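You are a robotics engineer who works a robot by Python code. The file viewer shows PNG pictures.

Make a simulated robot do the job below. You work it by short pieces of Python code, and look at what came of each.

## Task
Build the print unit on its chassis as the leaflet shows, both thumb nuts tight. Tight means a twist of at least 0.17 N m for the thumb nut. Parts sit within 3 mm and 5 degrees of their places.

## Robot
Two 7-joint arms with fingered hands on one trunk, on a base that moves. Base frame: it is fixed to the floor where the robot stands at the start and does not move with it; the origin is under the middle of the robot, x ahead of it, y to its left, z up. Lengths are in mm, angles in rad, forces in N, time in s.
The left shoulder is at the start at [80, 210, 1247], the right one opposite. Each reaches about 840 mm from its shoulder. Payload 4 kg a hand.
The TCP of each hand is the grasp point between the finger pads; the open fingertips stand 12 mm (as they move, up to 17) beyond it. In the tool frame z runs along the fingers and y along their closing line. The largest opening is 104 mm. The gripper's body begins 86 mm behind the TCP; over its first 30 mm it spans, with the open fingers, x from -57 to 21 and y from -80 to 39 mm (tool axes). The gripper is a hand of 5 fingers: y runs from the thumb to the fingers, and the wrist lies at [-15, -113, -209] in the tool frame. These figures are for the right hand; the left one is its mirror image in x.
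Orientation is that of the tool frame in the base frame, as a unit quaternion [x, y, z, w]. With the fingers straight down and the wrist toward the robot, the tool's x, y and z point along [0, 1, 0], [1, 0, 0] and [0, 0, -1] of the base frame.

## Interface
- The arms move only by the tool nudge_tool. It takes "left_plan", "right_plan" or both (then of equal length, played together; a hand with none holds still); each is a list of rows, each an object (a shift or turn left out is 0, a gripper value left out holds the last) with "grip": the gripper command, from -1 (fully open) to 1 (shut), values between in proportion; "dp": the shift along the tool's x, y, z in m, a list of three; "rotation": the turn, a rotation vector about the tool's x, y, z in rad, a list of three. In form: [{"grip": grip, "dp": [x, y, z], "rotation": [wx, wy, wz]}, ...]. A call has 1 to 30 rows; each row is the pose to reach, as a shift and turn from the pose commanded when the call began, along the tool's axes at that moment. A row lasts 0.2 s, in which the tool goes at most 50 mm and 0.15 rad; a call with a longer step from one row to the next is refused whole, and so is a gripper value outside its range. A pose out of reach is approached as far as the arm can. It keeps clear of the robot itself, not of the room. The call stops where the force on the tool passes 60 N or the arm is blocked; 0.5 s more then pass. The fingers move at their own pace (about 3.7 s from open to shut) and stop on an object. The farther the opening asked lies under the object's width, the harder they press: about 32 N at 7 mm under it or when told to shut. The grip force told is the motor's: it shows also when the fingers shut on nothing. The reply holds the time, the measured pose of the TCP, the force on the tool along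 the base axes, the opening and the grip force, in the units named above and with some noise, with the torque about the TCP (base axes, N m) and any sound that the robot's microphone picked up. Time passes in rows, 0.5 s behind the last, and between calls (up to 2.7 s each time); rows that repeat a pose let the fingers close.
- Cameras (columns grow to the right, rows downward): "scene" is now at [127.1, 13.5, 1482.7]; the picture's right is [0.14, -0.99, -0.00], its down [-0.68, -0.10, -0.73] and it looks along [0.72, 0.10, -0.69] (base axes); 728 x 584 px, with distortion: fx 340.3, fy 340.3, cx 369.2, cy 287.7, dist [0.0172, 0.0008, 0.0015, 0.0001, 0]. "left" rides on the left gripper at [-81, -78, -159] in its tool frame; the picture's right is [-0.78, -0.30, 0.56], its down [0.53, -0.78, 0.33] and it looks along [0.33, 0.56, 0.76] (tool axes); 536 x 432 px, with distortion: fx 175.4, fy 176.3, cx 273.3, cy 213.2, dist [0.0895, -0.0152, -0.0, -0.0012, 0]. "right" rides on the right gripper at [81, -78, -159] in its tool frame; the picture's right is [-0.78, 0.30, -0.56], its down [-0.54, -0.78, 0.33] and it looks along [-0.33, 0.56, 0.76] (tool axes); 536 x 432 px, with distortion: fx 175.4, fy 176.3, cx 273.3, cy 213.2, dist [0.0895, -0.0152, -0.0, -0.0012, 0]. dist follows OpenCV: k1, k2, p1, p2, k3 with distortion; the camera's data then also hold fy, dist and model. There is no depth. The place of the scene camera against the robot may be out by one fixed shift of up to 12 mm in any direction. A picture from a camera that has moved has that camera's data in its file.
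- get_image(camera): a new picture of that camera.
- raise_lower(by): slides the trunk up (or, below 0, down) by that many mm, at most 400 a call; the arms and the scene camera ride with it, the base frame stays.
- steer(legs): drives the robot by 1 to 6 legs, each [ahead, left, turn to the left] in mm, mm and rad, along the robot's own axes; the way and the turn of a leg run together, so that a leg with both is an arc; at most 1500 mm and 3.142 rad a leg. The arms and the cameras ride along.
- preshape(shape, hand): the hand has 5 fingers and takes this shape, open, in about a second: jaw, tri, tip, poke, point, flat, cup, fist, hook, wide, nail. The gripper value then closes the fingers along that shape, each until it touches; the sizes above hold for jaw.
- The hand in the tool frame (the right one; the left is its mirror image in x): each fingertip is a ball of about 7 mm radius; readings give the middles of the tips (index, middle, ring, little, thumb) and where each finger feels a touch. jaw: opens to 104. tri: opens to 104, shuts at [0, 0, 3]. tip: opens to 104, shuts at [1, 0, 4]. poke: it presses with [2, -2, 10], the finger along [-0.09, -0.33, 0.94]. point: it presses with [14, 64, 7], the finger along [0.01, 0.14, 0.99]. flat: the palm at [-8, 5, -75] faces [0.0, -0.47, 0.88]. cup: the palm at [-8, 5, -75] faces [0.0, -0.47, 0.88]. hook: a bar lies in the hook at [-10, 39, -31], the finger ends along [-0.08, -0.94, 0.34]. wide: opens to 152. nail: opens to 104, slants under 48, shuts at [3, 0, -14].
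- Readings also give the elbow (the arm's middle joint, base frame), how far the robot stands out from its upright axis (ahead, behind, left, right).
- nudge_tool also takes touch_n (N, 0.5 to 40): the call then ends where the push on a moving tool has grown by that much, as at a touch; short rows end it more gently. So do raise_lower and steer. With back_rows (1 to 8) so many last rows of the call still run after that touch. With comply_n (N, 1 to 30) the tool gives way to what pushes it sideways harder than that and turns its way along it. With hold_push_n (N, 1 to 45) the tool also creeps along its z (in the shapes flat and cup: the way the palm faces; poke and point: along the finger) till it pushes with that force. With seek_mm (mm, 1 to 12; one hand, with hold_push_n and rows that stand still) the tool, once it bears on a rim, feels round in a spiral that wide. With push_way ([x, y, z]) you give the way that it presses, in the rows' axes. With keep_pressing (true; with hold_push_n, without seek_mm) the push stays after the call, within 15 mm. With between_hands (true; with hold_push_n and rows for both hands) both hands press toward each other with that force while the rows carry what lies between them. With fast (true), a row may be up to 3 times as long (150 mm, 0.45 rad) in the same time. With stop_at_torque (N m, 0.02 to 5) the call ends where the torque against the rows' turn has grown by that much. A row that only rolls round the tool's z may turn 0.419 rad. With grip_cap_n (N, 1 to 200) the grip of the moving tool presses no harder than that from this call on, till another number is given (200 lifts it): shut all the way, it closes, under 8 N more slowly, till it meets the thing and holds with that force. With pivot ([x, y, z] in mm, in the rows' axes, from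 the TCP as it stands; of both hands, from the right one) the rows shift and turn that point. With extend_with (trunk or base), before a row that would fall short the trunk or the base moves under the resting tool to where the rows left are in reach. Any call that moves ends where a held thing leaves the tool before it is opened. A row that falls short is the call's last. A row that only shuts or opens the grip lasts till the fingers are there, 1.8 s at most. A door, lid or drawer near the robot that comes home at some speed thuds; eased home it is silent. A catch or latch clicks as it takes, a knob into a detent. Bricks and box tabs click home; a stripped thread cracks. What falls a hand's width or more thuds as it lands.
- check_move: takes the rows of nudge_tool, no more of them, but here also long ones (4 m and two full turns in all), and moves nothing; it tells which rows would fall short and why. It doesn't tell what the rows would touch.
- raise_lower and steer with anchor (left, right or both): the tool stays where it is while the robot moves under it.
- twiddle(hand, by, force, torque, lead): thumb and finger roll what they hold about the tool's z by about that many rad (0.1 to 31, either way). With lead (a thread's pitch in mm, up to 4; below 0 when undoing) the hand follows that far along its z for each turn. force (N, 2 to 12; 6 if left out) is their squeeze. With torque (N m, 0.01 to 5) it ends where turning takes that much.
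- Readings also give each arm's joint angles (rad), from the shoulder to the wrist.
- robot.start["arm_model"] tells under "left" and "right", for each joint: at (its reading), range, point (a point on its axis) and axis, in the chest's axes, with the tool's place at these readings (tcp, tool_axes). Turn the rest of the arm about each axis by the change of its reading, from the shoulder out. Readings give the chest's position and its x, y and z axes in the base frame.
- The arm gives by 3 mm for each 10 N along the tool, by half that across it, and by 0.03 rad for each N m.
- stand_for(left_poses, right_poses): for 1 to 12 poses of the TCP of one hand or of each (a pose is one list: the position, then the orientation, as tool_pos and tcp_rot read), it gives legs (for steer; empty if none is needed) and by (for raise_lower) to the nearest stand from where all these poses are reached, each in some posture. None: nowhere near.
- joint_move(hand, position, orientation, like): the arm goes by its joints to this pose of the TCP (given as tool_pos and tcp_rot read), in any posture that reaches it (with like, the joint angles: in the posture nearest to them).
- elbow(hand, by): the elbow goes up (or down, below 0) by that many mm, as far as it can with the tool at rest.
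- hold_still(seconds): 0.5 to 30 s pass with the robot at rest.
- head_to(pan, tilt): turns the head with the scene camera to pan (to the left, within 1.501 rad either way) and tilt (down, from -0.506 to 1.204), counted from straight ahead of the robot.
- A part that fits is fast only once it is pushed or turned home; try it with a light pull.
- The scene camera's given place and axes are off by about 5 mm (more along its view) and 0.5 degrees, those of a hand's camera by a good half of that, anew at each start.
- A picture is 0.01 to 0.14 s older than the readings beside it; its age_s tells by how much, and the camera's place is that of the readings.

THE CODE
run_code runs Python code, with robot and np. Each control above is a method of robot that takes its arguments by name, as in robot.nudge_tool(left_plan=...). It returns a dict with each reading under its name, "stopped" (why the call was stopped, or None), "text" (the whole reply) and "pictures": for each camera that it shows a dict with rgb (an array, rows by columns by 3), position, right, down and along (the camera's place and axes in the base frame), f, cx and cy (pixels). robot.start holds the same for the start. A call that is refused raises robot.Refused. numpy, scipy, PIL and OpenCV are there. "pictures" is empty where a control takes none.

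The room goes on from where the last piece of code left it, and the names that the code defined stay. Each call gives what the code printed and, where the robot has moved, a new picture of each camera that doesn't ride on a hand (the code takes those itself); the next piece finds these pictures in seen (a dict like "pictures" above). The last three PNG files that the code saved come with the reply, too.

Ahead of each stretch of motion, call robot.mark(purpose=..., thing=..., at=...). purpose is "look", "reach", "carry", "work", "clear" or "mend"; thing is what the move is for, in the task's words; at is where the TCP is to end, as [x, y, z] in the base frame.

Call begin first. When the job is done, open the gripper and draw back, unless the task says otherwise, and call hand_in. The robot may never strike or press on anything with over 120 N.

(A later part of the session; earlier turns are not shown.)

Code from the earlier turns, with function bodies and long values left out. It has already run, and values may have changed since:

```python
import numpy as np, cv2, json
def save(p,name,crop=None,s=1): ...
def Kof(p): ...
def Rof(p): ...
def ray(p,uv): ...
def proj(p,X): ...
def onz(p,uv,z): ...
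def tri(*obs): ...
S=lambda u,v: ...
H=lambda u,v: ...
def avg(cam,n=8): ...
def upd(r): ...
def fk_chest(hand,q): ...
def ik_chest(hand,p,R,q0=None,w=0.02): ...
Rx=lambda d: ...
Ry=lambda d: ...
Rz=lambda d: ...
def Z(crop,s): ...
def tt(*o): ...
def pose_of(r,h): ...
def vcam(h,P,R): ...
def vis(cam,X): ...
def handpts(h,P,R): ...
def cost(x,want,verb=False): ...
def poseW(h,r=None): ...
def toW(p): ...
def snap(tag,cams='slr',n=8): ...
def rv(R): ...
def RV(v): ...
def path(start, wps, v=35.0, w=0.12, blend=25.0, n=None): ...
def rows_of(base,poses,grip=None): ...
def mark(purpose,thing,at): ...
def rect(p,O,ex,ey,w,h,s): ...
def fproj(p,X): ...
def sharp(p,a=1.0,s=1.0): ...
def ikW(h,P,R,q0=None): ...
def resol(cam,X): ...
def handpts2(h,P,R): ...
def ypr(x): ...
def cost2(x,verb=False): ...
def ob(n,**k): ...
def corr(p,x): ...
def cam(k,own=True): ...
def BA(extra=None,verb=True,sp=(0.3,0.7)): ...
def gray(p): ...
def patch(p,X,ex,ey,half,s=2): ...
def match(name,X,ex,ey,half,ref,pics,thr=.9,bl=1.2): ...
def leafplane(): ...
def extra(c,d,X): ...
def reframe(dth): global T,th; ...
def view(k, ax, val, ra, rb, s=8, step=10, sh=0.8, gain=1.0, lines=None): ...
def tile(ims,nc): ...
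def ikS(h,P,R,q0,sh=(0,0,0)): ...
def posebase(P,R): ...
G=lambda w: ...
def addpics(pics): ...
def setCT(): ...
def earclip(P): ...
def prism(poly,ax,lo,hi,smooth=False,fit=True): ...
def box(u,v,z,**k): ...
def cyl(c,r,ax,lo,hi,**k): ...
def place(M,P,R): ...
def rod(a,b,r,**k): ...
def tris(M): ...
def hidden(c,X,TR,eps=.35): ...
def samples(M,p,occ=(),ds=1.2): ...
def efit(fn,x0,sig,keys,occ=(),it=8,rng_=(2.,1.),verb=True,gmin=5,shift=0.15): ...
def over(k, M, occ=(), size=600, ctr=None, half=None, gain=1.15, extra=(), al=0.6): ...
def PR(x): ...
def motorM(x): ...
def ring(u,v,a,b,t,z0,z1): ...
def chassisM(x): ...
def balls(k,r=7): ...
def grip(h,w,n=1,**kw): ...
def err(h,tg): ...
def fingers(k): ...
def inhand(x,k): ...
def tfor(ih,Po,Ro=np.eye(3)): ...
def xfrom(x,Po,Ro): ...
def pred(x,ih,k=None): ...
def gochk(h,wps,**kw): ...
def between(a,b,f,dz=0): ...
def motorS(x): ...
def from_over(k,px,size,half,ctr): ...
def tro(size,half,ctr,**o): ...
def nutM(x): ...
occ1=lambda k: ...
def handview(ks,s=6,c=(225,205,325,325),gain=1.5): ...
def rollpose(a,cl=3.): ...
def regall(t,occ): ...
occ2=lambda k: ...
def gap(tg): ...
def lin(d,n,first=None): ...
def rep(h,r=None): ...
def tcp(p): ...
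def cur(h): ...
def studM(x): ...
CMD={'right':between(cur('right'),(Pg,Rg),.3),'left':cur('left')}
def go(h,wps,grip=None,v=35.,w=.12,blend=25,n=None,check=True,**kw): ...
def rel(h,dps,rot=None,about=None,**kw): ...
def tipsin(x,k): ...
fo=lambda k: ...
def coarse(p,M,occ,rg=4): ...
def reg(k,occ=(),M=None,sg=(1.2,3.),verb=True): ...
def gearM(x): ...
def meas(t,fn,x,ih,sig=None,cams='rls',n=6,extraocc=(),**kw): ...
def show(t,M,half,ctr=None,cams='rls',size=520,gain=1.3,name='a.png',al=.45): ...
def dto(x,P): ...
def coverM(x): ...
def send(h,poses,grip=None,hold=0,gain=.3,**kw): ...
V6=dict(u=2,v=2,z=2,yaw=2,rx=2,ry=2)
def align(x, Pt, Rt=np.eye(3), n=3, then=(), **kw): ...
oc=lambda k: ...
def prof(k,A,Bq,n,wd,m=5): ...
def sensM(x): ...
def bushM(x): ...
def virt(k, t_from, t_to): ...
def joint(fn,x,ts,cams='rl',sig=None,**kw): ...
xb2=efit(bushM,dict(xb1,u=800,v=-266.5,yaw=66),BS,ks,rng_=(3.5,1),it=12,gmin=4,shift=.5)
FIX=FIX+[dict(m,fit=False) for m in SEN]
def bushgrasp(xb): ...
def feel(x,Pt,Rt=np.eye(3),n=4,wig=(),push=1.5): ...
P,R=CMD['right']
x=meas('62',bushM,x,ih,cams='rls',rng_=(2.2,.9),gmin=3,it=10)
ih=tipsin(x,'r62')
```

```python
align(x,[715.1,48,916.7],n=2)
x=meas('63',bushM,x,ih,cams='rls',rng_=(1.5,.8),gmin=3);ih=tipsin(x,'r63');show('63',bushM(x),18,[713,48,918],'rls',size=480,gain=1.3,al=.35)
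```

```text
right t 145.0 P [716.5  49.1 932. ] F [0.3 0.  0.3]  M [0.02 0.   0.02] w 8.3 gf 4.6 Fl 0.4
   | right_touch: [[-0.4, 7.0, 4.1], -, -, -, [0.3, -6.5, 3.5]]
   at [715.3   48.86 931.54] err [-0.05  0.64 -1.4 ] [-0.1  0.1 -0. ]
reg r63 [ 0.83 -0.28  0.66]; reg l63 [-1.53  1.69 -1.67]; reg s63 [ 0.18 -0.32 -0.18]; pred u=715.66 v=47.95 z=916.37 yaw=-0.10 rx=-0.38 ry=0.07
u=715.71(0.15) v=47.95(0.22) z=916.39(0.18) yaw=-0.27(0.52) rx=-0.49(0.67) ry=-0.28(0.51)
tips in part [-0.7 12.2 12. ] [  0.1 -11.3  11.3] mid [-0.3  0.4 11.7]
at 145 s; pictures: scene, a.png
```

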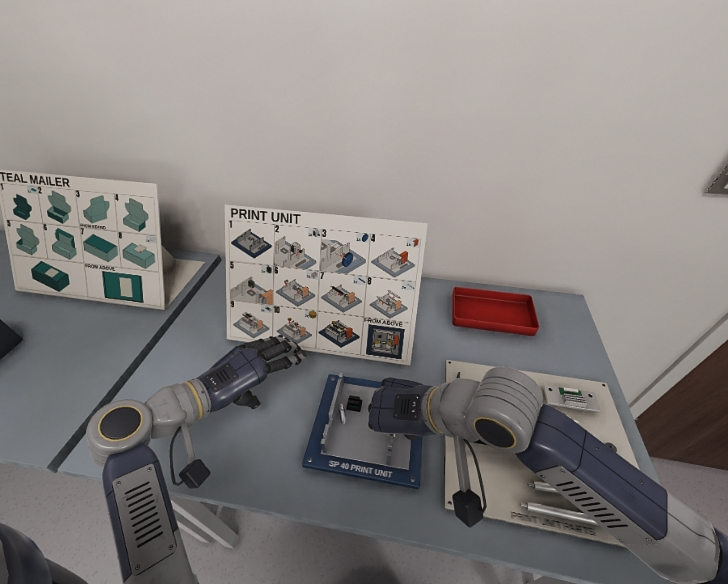

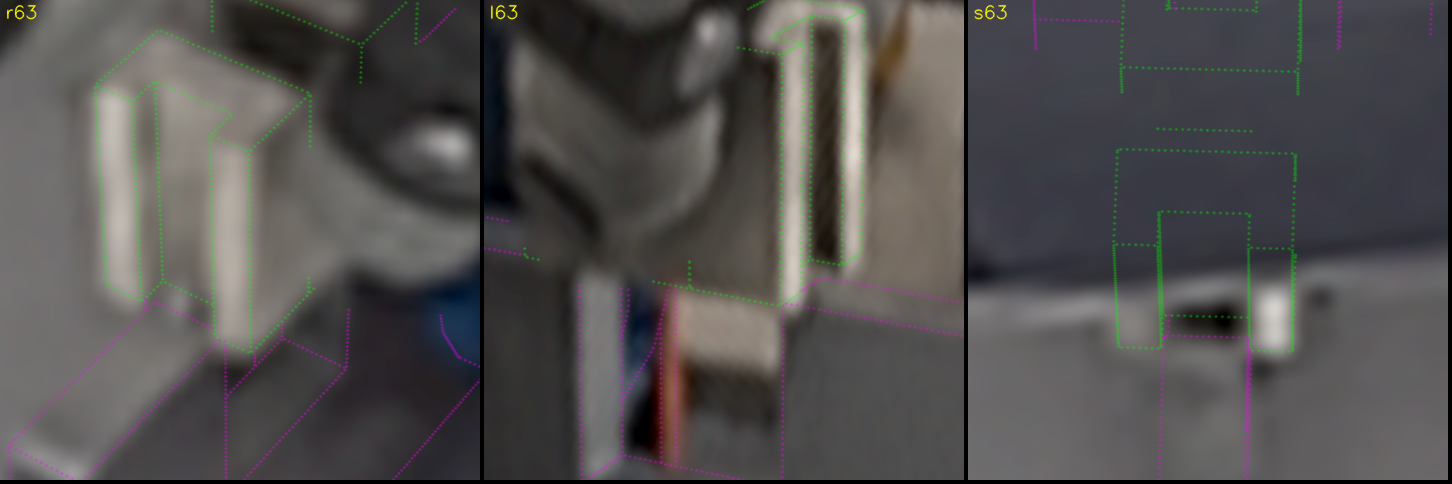

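```python
rel('right',[[-.3,0,-.5],[-.35,0,-1.2],[-.35,0,-2],[-.35,0,-3]])
x=meas('64',bushM,x,ih,cams='rls',rng_=(1.8,.8),gmin=3);show('64',bushM(x),18,[713,48,916],'rl',size=400,gain=1.3,al=.35)
```

```text
right t 145.9 P [715.7  48.1 929.7] F [-0.8  0.8 -0.7]  M [ 0.   -0.03  0.  ] w 8.3 gf 5.1 Fl 1.2
   | right_touch: [[0.1, 6.5, 4.4], -, -, -, [0.8, -6.7, 3.9]]
   at [714.85  48.19 929.5 ] err [-0.13 -0.21 -0.02] [-0.   0.  -0.1]
reg r64 [ 0.48 -0.12 -0.63]; reg l64 [-1.58  1.78 -1.6 ]; reg s64 [ 0.17 -0.27 -0.23]; pred u=715.23 v=47.86 z=913.34 yaw=-0.35 rx=-0.39 ry=-0.40
u=715.31(0.15) v=47.76(0.23) z=913.49(0.18) yaw=-0.32(0.53) rx=-0.85(0.72) ry=-0.26(0.54)
at 146 s; pictures: scene, a.png
```

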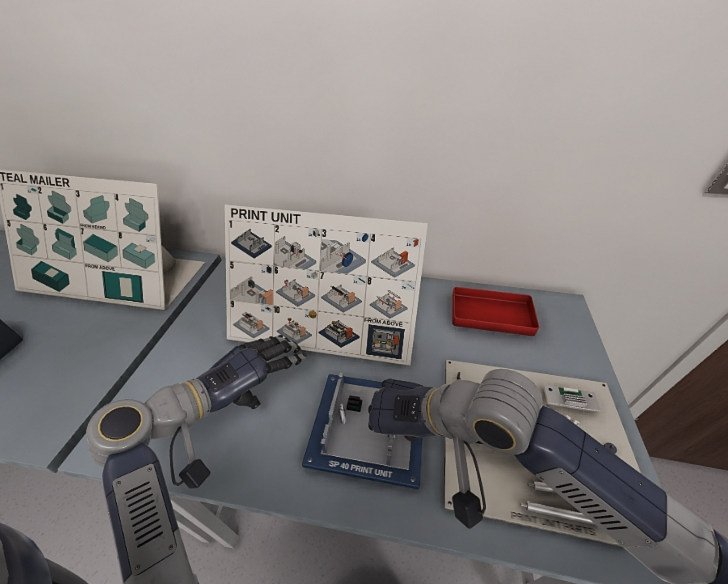

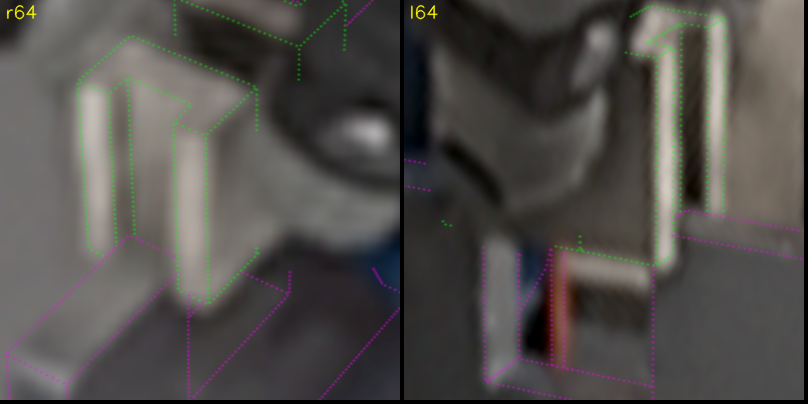

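```python
rel('right',[[0,.1,-z] for z in(1.5,3.5,6,8.5,11,13,15,16.5,17.7,18.7,19.5)],hold=1,grip=1,grip_cap_n=11,touch_n=8)
x=meas('65',bushM,x,ih,cams='rl',rng_=(2.2,.8),gmin=3);show('65',bushM(x),22,[713,48,908],'rl',size=400,gain=1.3,al=.35)
```

```text
right t 148.6 P [716.9  48.5 913.9] F [0.5 0.2 5.9]  M [ 0.02 -0.02 -0.01] w 8.7 gf 11.0 Fl 0.9
   | right_touch: [[1.6, 6.4, 4.0], -, -, -, [0.0, -6.0, 4.6]]
   at [715.63  48.49 913.69] err [0.68 0.05 3.68] [ 0.1 -0.2 -0.2]
reg r65 [-0.1  -0.37 -0.71]; reg l65 [-1.64  1.77 -1.6 ]; pred u=715.03 v=47.87 z=897.42 yaw=-0.45 rx=-0.32 ry=-0.49
u=715.11(0.28) v=47.50(0.32) z=898.47(0.22) yaw=1.99(0.75) rx=-2.04(0.99) ry=-0.54(0.94)
at 149 s; pictures: scene, a.png
```

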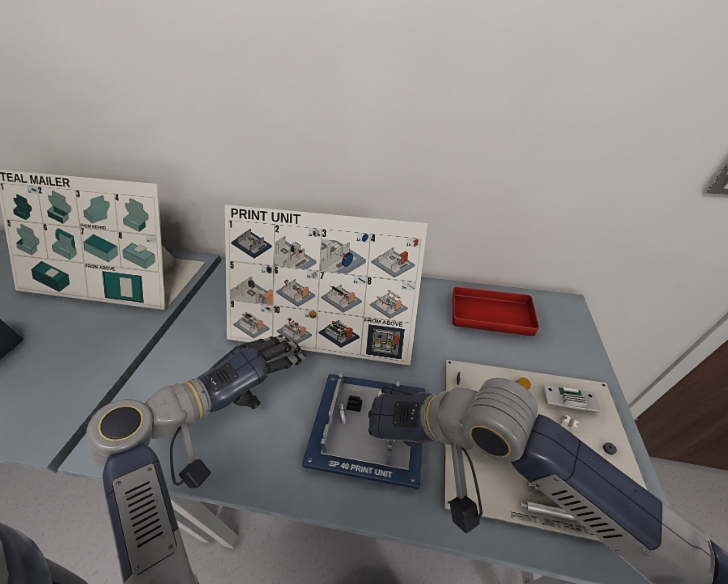

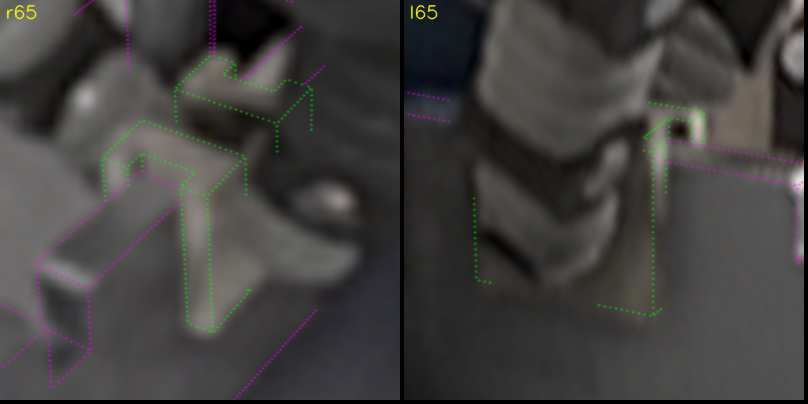

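```python
rel('right',lin([0,0,-2.2],2),hold=2,touch_n=7)
x=meas('66',bushM,x,inhand(x,'r65'),cams='rl',rng_=(1.5,.8),gmin=3)
```

```text
right t 149.5 P [717.   48.4 913.5] F [0.6 0.1 9.8] mean [0.5 0.4 9.7] M [ 0.01 -0.01 -0.01] w 9.2 gf 11.1 Fl 0.4
   | right_touch: [[2.0, 6.4, 4.5], -, -, -, [0.3, -5.6, 5.0]]
   at [715.69  48.46 913.42] err [0.75 0.02 5.61] [ 0.3 -0.2 -0.2]
reg r66 [-0.08 -0.35 -1.09]; reg l66 [-1.48  1.56 -1.72]; pred u=715.22 v=47.52 z=897.97 yaw=1.94 rx=-1.83 ry=-0.66
u=714.97(0.25) v=47.51(0.33) z=898.32(0.21) yaw=2.63(0.70) rx=-2.42(1.00) ry=-0.04(0.83)
at 150 s; pictures: scene
```

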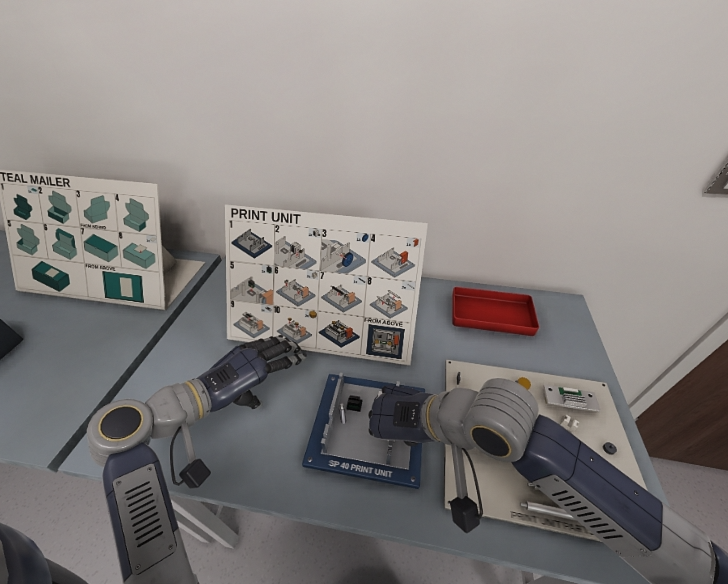

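```python
ih=inhand(x,'r66')
rel('right',[[0,0,2],[0,0,4],[.3,0,5.6],[.5,0,6.8],[.5,0,7.8]],hold=2)
x=meas('67',bushM,x,ih,cams='rl',rng_=(1.8,.8),gmin=3)
```

```text
right t 151.0 P [714.9  47.1 916.2] F [-0.4  0.7 -0.4] mean [-0.1 -0.5 -0.5] M [-0.04 -0.01  0.01] w 9.3 gf 5.2 Fl 1.3
   | right_touch: [[1.2, 6.6, 3.9], -, -, -, [-0.9, -5.9, 4.2]]
   at [714.94  47.53 915.62] err [-0.5  -0.91  0.01] [-0.1  0.  -0.1]
reg r67 [-0.68  0.12 -0.33]; reg l67 [-1.48  1.66 -1.65]; pred u=714.86 v=47.41 z=900.78 yaw=2.72 rx=-2.79 ry=0.18
u=715.25(0.28) v=47.35(0.32) z=899.97(0.22) yaw=0.60(0.68) rx=-1.75(0.97) ry=-0.53(0.93)
at 151 s; pictures: scene
```

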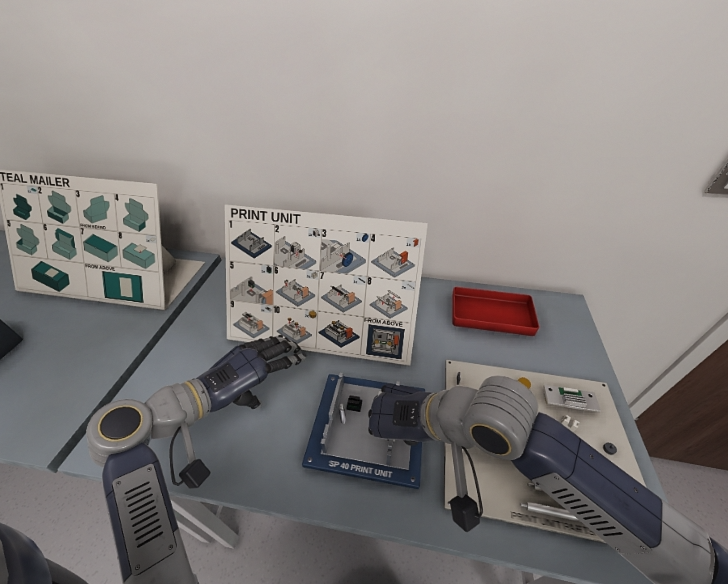

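```python
ih=inhand(x,'r67');x.update(yaw=1.2)
align(x,[715.1,47.9,899.8],n=2,then=[[0,0,-z] for z in(1.2,2.5,4,5.5,7)],hold=2,grip=1,grip_cap_n=11,touch_n=12)
x=meas('68',bushM,x,ih,cams='rl',rng_=(1.8,.8),gmin=3)
```

```text
right t 153.0 P [715.6  49.5 913.4] F [-2.  -1.4  9. ] mean [-1.3 -1.   8.8] M [ 0.03  0.   -0.03] w 8.4 gf 11.1 Fl 0.5
   | right_touch: [[1.2, 6.5, 3.4], -, -, -, [-0.5, -5.9, 4.0]]
   at [714.32  49.83 913.32] err [-0.97  1.54  4.84] [ 0.3 -0.3  0.1]
reg r68 [ 1.14 -1.59 -1.53]; reg l68 [-1.55  1.63 -1.7 ]; pred u=715.14 v=48.33 z=896.95 yaw=-0.39 rx=0.43 ry=-0.20
u=715.45(0.22) v=48.05(0.34) z=898.13(0.21) yaw=0.52(0.79) rx=-1.58(0.97) ry=-0.49(0.75)
at 153 s; pictures: scene
```

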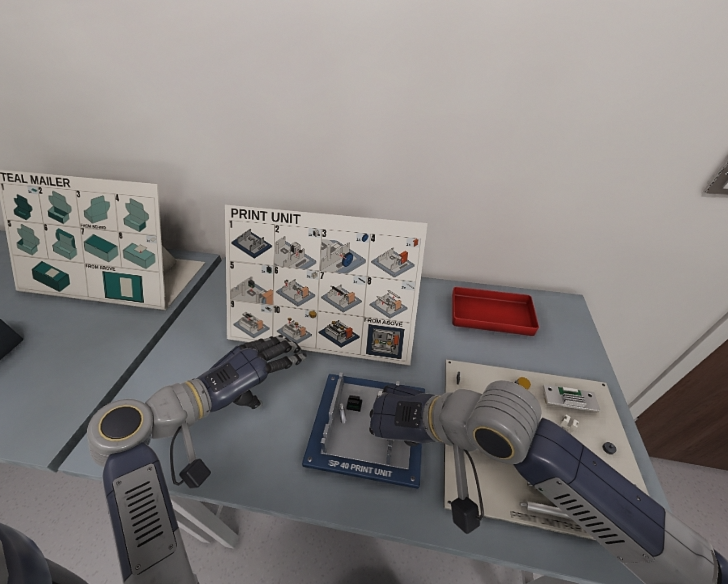

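```python
mark('clear','bushing',[712,48,950])
rel('right',lin([0,0,4.8],2),grip=G(21),hold=2)
rel('right',[[0,0,3],[-1,0,10],[-2,0,21],[-3,0,34]]);snap('69','rl',6)
xbS=dict(x,u=715.1,v=48,z=897.8,yaw=0,rx=0,ry=0);regall('69',lambda k:fingers(k)+bushM(xbS));y=efit(bushM,xbS,V6,['r69','l69'],occ=oc,rng_=(1.5,.8),gmin=3)
im=[over(k,bushM(y),occ=fo,extra=FIX,size=400,half=22,gain=1.3,al=.35) for k in('r69','l69')]
FIX=FIX+[dict(m,fit=False) for m in bushM(xbS)]
Pg,Rg=bushgrasp(xb2);tg=(Pg+[0,0,20],Rg);c0=CMD['right']
mark('reach','bushing',Pg)
go('right',[(np.array([715,-30,958.]),between(c0,tg,.2)[1]),(Pg+[0,0,45],between(c0,tg,.95)[1]),tg],grip=G(23),v=38,w=.13,blend=20);snap('70','r',6)
xq=efit(bushM,xb2,dict(u=2,v=2,z=.8),['r70'],occ=fo,rng_=(2.5,1),gmin=3);ih=tipsin(xq,'r70')
save(tile(im+[over('r70',bushM(xq),extra=balls('r70'),size=400,half=36,gain=1.2,ctr=Pg+[0,0,5])],3),'a.png')
```

```text
right t 154.3 P [714.7  49.1 914.1] F [-0.2 -0.   0.3] mean [-0.1  0.2  0. ] M [ 0.03 -0.02  0.01] w 21.1 gf 0.0 Fl 0.5
   at [714.41  48.33 913.9 ] err [-0.88  0.04  0.63] [ 0.  -0.1  0.1]
right t 155.5 P [713.8  48.4 948.6] F [-0.2  0.1  0.7]  M [-0.01  0.02 -0.01] w 21.2 gf 0.1 Fl 1.2
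   at [713.55  48.22 948.02] err [ 1.52 -0.08  0.56] [ 0.  -0.   0.1]
reg r69 [-0.76 -0.1  -0.84]; reg l69 [-1.48  1.52 -1.76]; u=715.61(0.18) v=47.85(0.22) z=897.89(0.18) yaw=0.70(0.50) rx=-0.97(0.64) ry=0.11(0.51)
right t 158.7 P [ 801.2 -266.9  903.9] F [0.3 0.2 0.1]  M [ 0.02 -0.02  0.02] w 22.6 gf 0.1 Fl 0.6
   at [ 800.2  -267.    904.19] err [-0.11 -0.19 -0.45] [ 0.1  0.1 -0.1]
u=800.81(0.21) v=-266.19(0.73) z=868.48(0.71)
tips in part [-0.6 18.8 32.6] [ -0.8 -18.4  33.2] mid [-0.7  0.2 32.9]
at 159 s; pictures: scene, a.png
```

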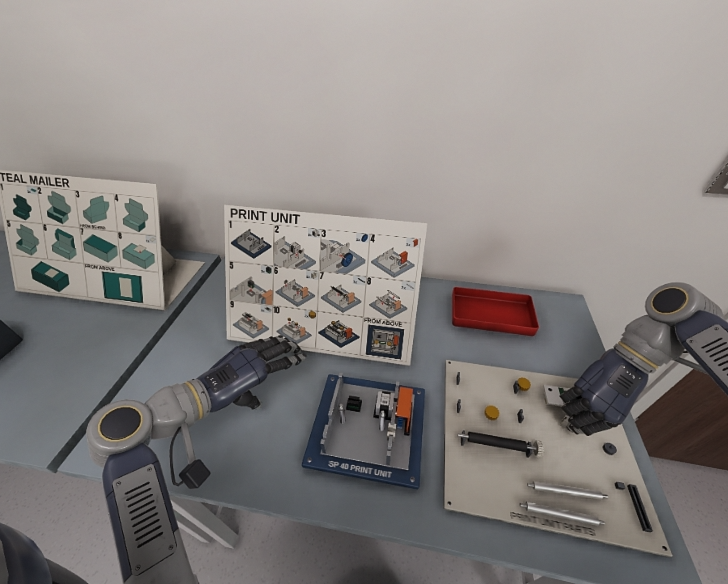

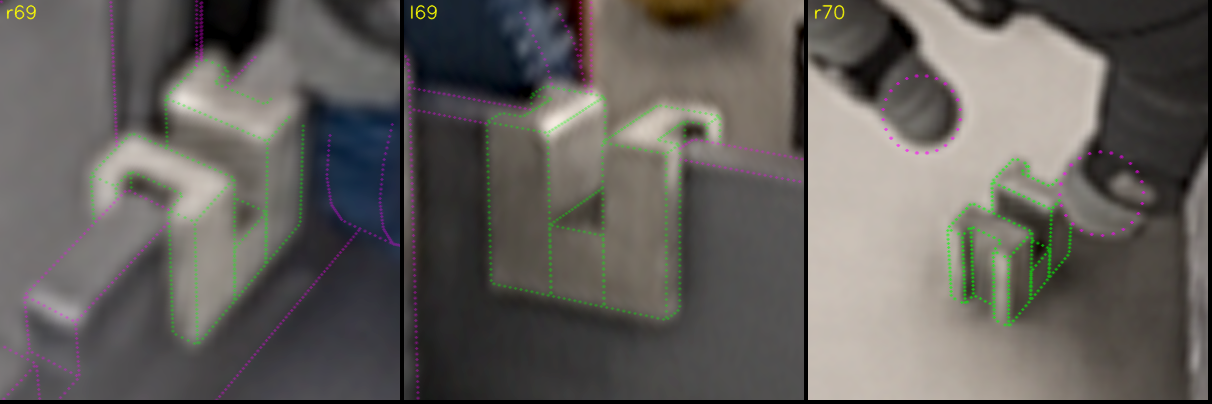

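```python
Rb=PR(xb2)[1]
r=rel('right',[Rb@q for q in([1,-.3,-4],[1.3,-.5,-10],[1.3,-.5,-16],[1.3,-.5,-20.4])],touch_n=4);assert not r['stopped']
r=grip('right',0,2,grip_cap_n=11);snap('71','r',6)
xq=efit(bushM,xb2,dict(u=2,v=2,z=.8,yaw=3,rx=2,ry=2),['r71'],occ=fo,rng_=(2.5,1),gmin=3);ih=tipsin(xq,'r71')
assert 6<r['right_width']<12
g_=gap(tfor(ih,[715.1,157.8,897.8]));print(g_);assert min(g_)>10
mark('carry','bushing',tfor(ih,[715.1,157.8,897.8])[0])
go('right',[tfor(ih,[800,-266,905],Rz(62)),tfor(ih,[775,-215,930],Rz(52)),tfor(ih,[706,20,938],Rz(12)),tfor(ih,[709,140,932],Rz(0)),tfor(ih,[715.1,157.8,926]),tfor(ih,[715.1,157.8,918.5])],v=32,blend=14)
x=meas('72',bushM,xq,ih,cams='rl',rng_=(2.5,1),gmin=3);ih=tipsin(x,'r72');show('72',bushM(x),24,[715,158,920],'rl',size=450,gain=1.3)
```

```text
right t 160.0 P [ 801.6 -265.8  883.5] F [-0.2 -0.7  0.5]  M [-0.03  0.01  0.  ] w 22.6 gf 0.0 Fl 1.6
   at [ 801.3  -265.85  883.75] err [-0.03  0.11 -0.36] [ 0.   0.1 -0.1]
right t 161.7 P [ 801.7 -265.8  883.9] F [ 0.3 -0.2 -0.4] mean [0.1 0.  0.4] M [-0.01 -0.01  0.02] w 9.1 gf 4.8 Fl 0.8
   | right_touch: [[-0.1, 6.6, 4.4], -, -, -, [-2.3, -7.5, 3.1]]
   tips [1.5, 10.1, 4.0] [0.9, -12.3, 2.6]
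u=802.53(0.32) v=-265.11(0.88) z=868.66(0.68) yaw=64.72(0.84) rx=-1.18(1.18) ry=-1.83(0.84)
tips in part [-1.3 10.6 12. ] [ -2.1 -11.8  12.6] mid [-1.7 -0.6 12.3]
[144, 176, 111, 42, 110, 40]
right t 166.5 P [712.9 160.5 933.5] F [0.7 0.4 0.1]  M [ 0.    0.01 -0.03] w 6.4 gf 11.3 Fl 0.5
   | right_touch: [[1.1, 5.9, 4.7], -, -, -, [0.6, -7.1, 4.0]]
   at [711.95 160.39 933.38] err [-1.79  2.25 -0.94] [-0.  -0.1  0.1]
reg r72 [ 1.23 -0.76 -1.52]; reg l72 [-0.72  1.13 -0.71]; pred u=713.58 v=159.18 z=915.98 yaw=0.10 rx=0.09 ry=0.01
u=713.70(0.20) v=158.83(0.23) z=915.59(0.20) yaw=0.24(0.69) rx=-2.90(0.63) ry=1.02(0.66)
tips in part [-2.  10.7 13.2] [ -1.6 -11.2  12.8] mid [-1.8 -0.3 13. ]
at 167 s; pictures: scene, a.png
```

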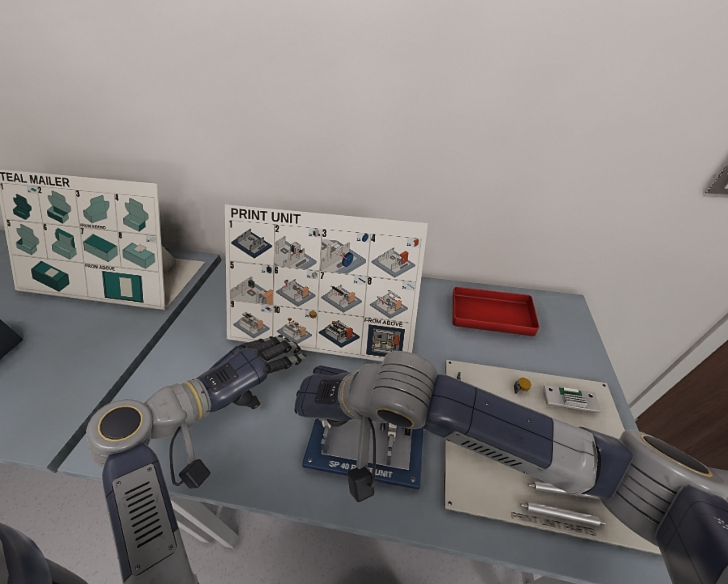

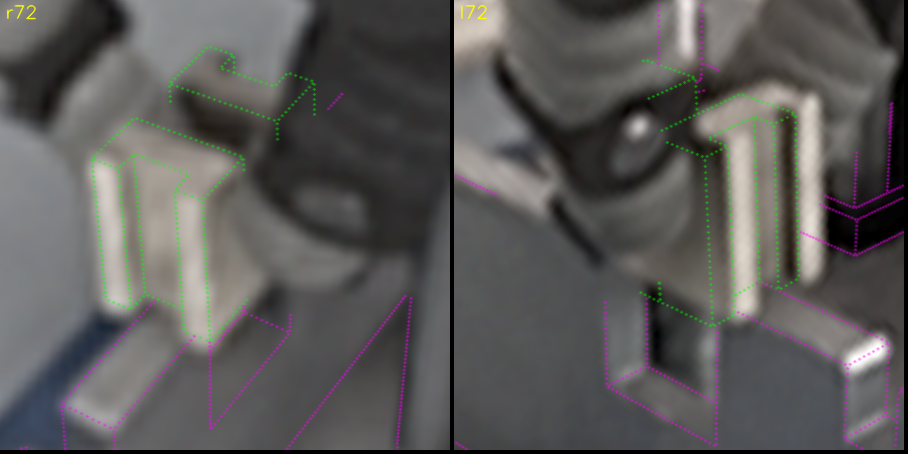

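```python
def depthinit(t,fn,y,ko='l',rg=5):
    # slide the part along the right camera's ray till the other camera agrees
    p=cam(ko+t);d=cam('r'+t)['position']-PR(y)[0];d/=np.linalg.norm(d);M=fn(y)
    s=coarse(p,M,fo(ko+t)+FIX,rg);z=PR(y)[0]-p['position'];z/=np.linalg.norm(z);e=d-z*(d@z);a=s@e/(e@e);print('depth shift',round(a,1),'left over',np.linalg.norm(s-a*e).round(1))
    return dict(y,u=y['u']+a*d[0],v=y['v']+a*d[1],z=y['z']+a*d[2])
x=efit(bushM,depthinit('72',bushM,x),V6,['r72','l72'],occ=oc,rng_=(1.5,.8),gmin=3);ih=tipsin(x,'r72');show('72',bushM(x),24,[715,158,920],'rl',size=450,gain=1.3)
```

```text
depth shift 2.9 left over 0.8
u=711.69(0.19) v=157.37(0.20) z=917.11(0.18) yaw=-0.69(0.54) rx=-3.04(0.52) ry=1.47(0.54)
tips in part [-0.2 12.2 11.8] [ 0.5 -9.7 11.4] mid [ 0.1  1.2 11.6]
at 167 s; pictures: a.png
```

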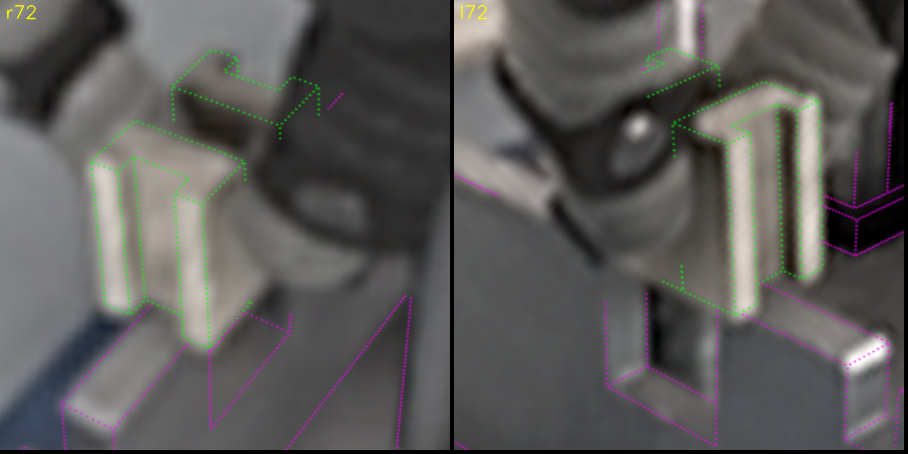

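```python
align(x,[715.3,157.8,916.9],n=3)
x=meas('73',bushM,x,ih,cams='rl',rng_=(1.8,.8),gmin=3);ih=tipsin(x,'r73');show('73',bushM(x),18,[713,158,918],'rl',size=450,gain=1.3,al=.35)
```

```text
right t 167.6 P [716.7 158.2 934.3] F [ 0.6 -0.6 -0.2]  M [-0.05  0.01 -0.04] w 6.4 gf 11.1 Fl 0.9
   | right_touch: [[0.9, 6.3, 4.8], -, -, -, [0.4, -6.7, 3.7]]
   at [716.13 158.   934.4 ] err [-0.29 -0.47  0.48] [-0.2  0.  -0.1]
reg r73 [ 0.17  1.11 -2.31]; reg l73 [-0.63  0.87 -0.9 ]; pred u=715.59 v=157.50 z=917.51 yaw=-0.15 rx=-0.18 ry=0.09
u=715.68(0.19) v=157.53(0.20) z=917.35(0.18) yaw=-0.23(0.57) rx=-0.29(0.52) ry=0.30(0.55)
tips in part [-0.4 12.1 12. ] [ 0.4 -9.8 11.5] mid [-0.   1.2 11.8]
at 168 s; pictures: scene, a.png
```

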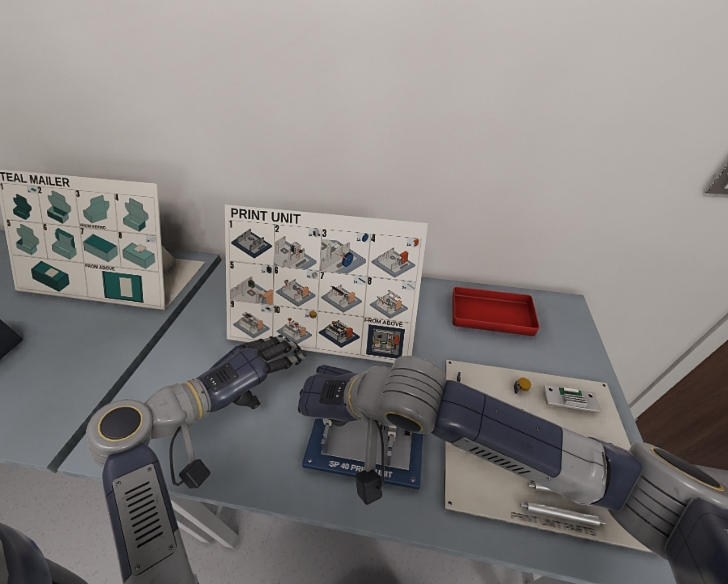

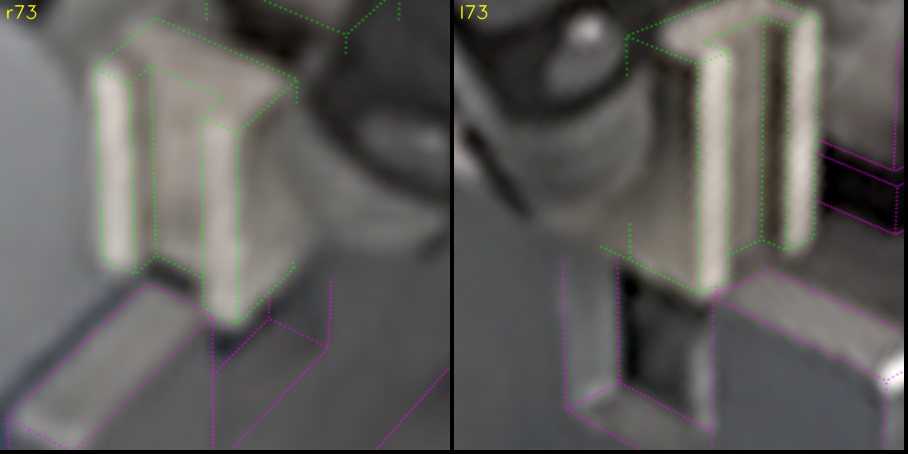

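```python
mark('work','bushing',tfor(ih,[715.2,157.8,897.8])[0])
rel('right',[[-.3,.25,-.5],[-.35,.3,-1.2],[-.35,.3,-2],[-.35,.3,-3],[-.35,.3,-3.8]])
x=meas('74',bushM,x,ih,cams='rl',rng_=(1.8,.8),gmin=3)
if x['z']<914.3 and abs(x['ry'])<2.5:
    rel('right',[[0,0,-z] for z in(1.5,3.5,6,8.5,11,13,15,16.5,17.7,18.7,19.7)],hold=1,touch_n=8)
    x=meas('75',bushM,x,ih,cams='rl',rng_=(2.2,.8),gmin=3);show('75',bushM(x),22,[713,158,908],'rl',size=400,gain=1.3,al=.35)
else: show('74',bushM(x),18,[713,158,916],'rl',size=450,gain=1.3,al=.35)
```

```text
right t 168.8 P [715.3 157.5 932.5] F [-0.8  0.   1.2]  M [ 0.01 -0.03  0.  ] w 6.6 gf 11.1 Fl 0.5
   | right_touch: [[1.2, 5.8, 5.2], -, -, -, [0.6, -7.1, 3.8]]
   at [716.11 157.47 931.61] err [ 0.12 -1.16  1.34] [-0.1  0.  -0.1]
reg r74 [-1.21  0.42 -1.05]; reg l74 [-0.77  1.21 -0.77]; pred u=715.55 v=156.48 z=914.81 yaw=-0.19 rx=-0.25 ry=0.24
u=715.93(0.19) v=156.70(0.21) z=915.23(0.19) yaw=-2.84(0.56) rx=1.37(0.55) ry=-2.54(0.57)
at 169 s; pictures: scene, a.png
```

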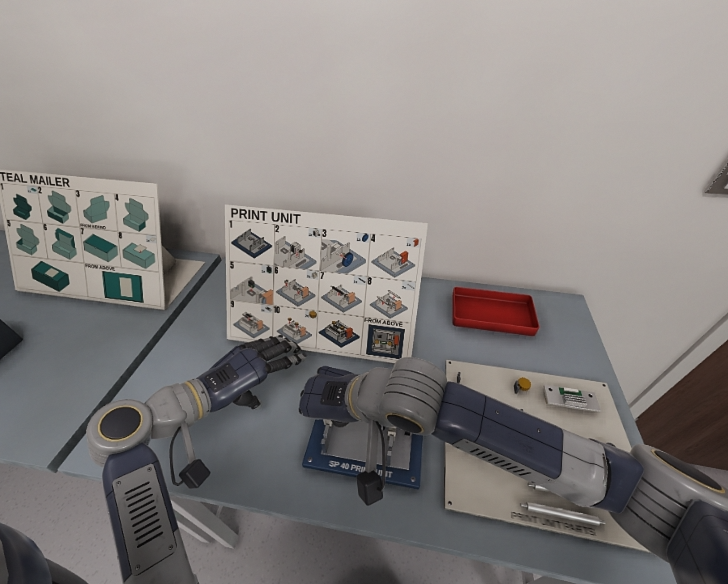

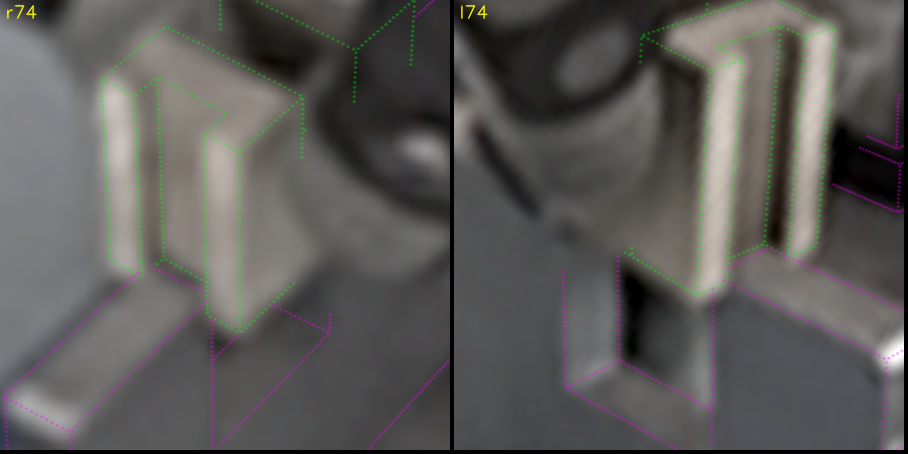

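```python
rel('right',[[0,0,1.4],[-.2,.6,2.1],[-.3,1.0,2.1]])
x=meas('75',bushM,x,inhand(x,'r74'),cams='rl',rng_=(1.8,.8),gmin=3);ih=inhand(x,'r75')
```

```text
right t 169.6 P [716.7 157.2 933.7] F [ 0.3 -0.1  0.2]  M [-0.02 -0.   -0.02] w 6.6 gf 11.5 Fl 0.6
   | right_touch: [[1.1, 5.7, 5.7], -, -, -, [0.0, -6.5, 4.1]]
   at [715.76 157.87 933.14] err [ 0.04 -1.41  0.37] [-0.   0.1 -0. ]
reg r75 [ 0.4  -0.45 -1.31]; reg l75 [-0.7   1.15 -0.77]; pred u=715.49 v=156.92 z=916.89 yaw=-2.89 rx=1.23 ry=-2.47
u=715.15(0.19) v=157.11(0.21) z=916.49(0.18) yaw=-3.19(0.56) rx=1.87(0.55) ry=-0.53(0.56)
at 170 s; pictures: scene
```

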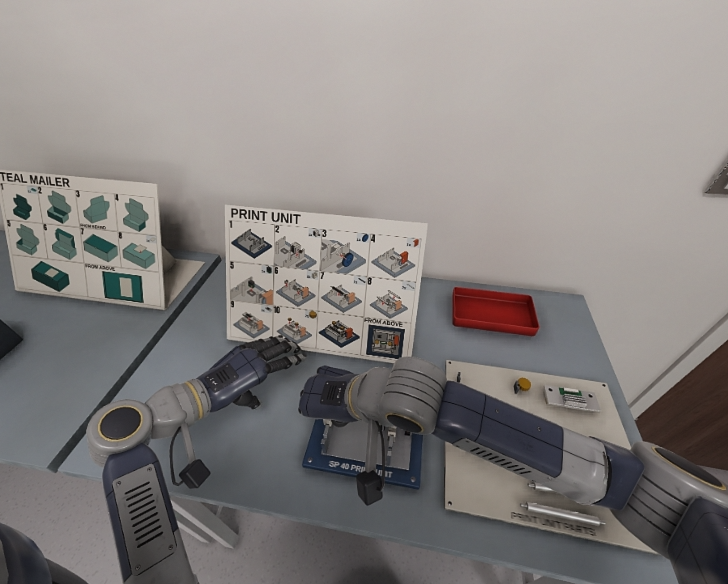

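```python
align(x,[715.2,157.85,916.0],n=2)
x=meas('76',bushM,x,ih,cams='rl',rng_=(1.8,.8),gmin=3);ih=inhand(x,'r76')
d=dto(x,[715.2,157.85,x['z']])
if np.abs(d).max()<.5:
    rel('right',[d*.8+[0,0,-z] for z in(.3,1,1.8,2.6)])
    x=meas('77',bushM,x,ih,cams='rl',rng_=(1.8,.8),gmin=3)
```

```text
right t 170.4 P [715.9 160.5 932. ] F [ 0.1  0.1 -0.7]  M [0.04 0.03 0.01] w 6.6 gf 11.1 Fl 1.3
   | right_touch: [[1.2, 5.2, 4.8], -, -, -, [-0.3, -7.1, 3.6]]
   at [715.43 160.37 931.93] err [-0.4   0.28 -0.43] [ 0.2 -0.2  0.1]
reg r76 [ 0.6   0.1  -0.45]; reg l76 [-0.68  1.13 -0.84]; pred u=715.55 v=158.97 z=916.53 yaw=0.17 rx=0.31 ry=-0.13
u=715.52(0.18) v=158.80(0.21) z=916.56(0.18) yaw=0.09(0.56) rx=-0.15(0.53) ry=-0.54(0.57)
at 170 s; pictures: scene
```

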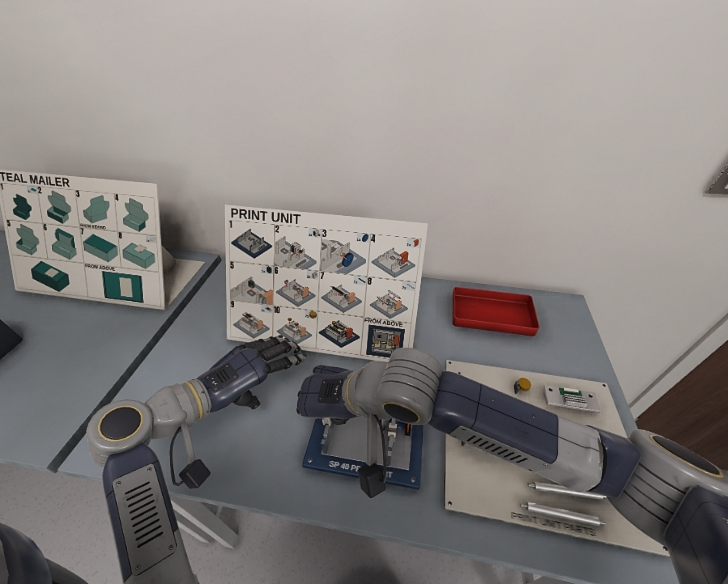

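```python
rel('right',[[-.1,-.3,-.4],[-.2,-.6,-.8]])
x=meas('77',bushM,x,ih,cams='rl',rng_=(1.8,.8),gmin=3);ih=inhand(x,'r77')
d=dto(x,[715.2,157.85,x['z']])
if np.abs(d).max()<.55:
    rel('right',[d*.7+[0,0,-z] for z in(.3,1,1.8,2.6)])
    x=meas('78',bushM,x,ih,cams='rl',rng_=(1.8,.8),gmin=3)
```

```text
right t 171.1 P [715.1 159.9 932.4] F [ 0.   0.1 -0.1]  M [-0.01 -0.02 -0.01] w 6.6 gf 10.6 Fl 1.0
   | right_touch: [[1.1, 6.2, 6.0], -, -, -, [-0.5, -7.4, 4.5]]
   at [714.92 159.57 931.05] err [-0.6  -0.01 -0.38] [ 0.1 -0.2  0.1]
reg r77 [ 0.45  0.5  -0.06]; reg l77 [-0.66  1.   -0.82]; pred u=715.06 v=158.11 z=914.84 yaw=0.12 rx=-0.17 ry=-0.61
u=715.01(0.18) v=158.02(0.21) z=914.97(0.19) yaw=-0.03(0.56) rx=-0.49(0.56) ry=-0.14(0.56)
right t 172.0 P [716.1 159.6 929.1] F [-1.1 -0.2  0.2]  M [0.   0.01 0.  ] w 7.4 gf 11.1 Fl 1.1
   | right_touch: [[1.3, 6.4, 4.9], -, -, -, [0.1, -7.2, 4.2]]
   at [715.56 159.32 929.18] err [ 0.09 -0.14  0.47] [ 0.1 -0.1  0. ]
reg r78 [ 0.22  0.72 -1.28]; reg l78 [-0.65  0.92 -0.87]; pred u=714.98 v=157.97 z=913.35 yaw=-0.04 rx=-0.48 ry=-0.09
u=715.41(0.19) v=157.64(0.21) z=913.56(0.19) yaw=0.77(0.56) rx=-2.14(0.56) ry=-1.02(0.59)
at 172 s; pictures: scene
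```

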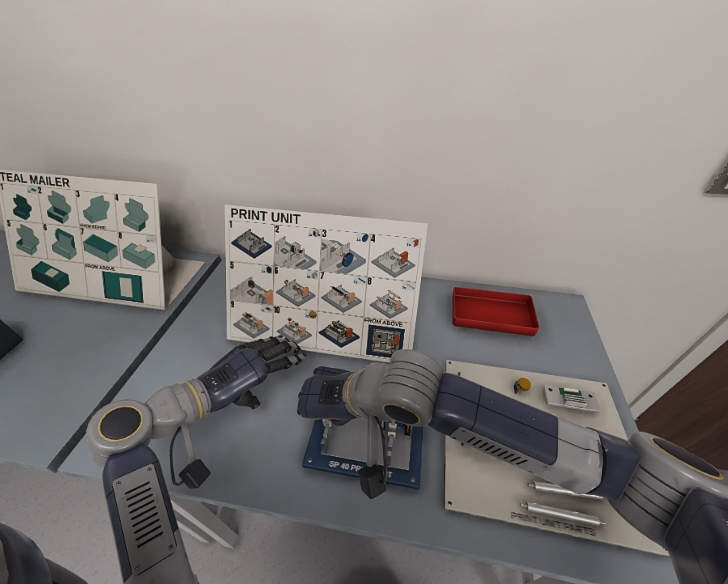

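```python
rel('right',[[0,-.3,-z] for z in(1.5,3.5,6,8.5,11,13,15,16.5,17.7,18.7,19.5)],hold=1,touch_n=8)
x=meas('79',bushM,x,ih,cams='rl',rng_=(2.2,.8),gmin=3);show('79',bushM(x),22,[713,158,908],'rl',size=360,gain=1.3,al=.35)
def platM(x): return place([cyl((0,0),x['r'],1,-x['L'],x['L']),cyl((0,0),x['rs'],1,x['L'],x['e1'],fit=False),cyl((0,0),x['rs'],1,-x['g0'],-x['L'],fit=False),cyl((0,0),x['rg'],1,-x['g1'],-x['g0'])],*PR(x))
xp=efit(platM,dict(u=740,v=-130,z=887,yaw=0,rx=0,r=8,L=48,rs=3,e1=65,g0=65,g1=72,rg=12.7),dict(u=2,v=3,z=2,yaw=.5,rx=.3,r=1,L=2,g0=3,g1=3,rg=.5),['s4','s7','r0','r1','r6','r7','r8','r12','l4'],rng_=(3,1),it=10,shift=.4)
save(tile([over(k,platM(xp),size=600,half=78,gain=1.3,al=.4) for k in('r6','r7')],2),'b.png')
```

```text
right t 175.1 P [716.1 159.2 913.3] F [ 0.6 -0.9  2.2]  M [0.04 0.01 0.01] w 8.5 gf 11.0 Fl 1.2
   | right_touch: [[1.1, 5.2, 4.9], -, -, -, [0.1, -6.4, 3.5]]
   | stopped in row 12 (right hand): the force on the tool changed by as much as was asked; the commanded pose now lies on the row's line, as far along as the tool got
   at [715.76 159.93 912.71] err [0.26 0.82 3.36] [ 0.6 -0.1 -0. ]
reg r79 [-0.15 -0.83 -0.21]; reg l79 [-0.71  1.02 -0.69]; pred u=715.15 v=158.24 z=897.36 yaw=-0.22 rx=0.01 ry=-0.17
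u=715.03(0.27) v=157.64(0.31) z=897.91(0.20) yaw=1.94(0.75) rx=-0.58(0.86) ry=1.36(0.80)
u=740.22(0.17) v=-132.06(0.16) z=888.22(0.34) yaw=0.04(0.06) rx=0.11(0.11) r=8.12(0.03) L=47.26(0.11) g0=63.50(0.17) g1=71.94(0.20) rg=11.30(0.10)
at 175 s; pictures: scene, a.png, b.png
```

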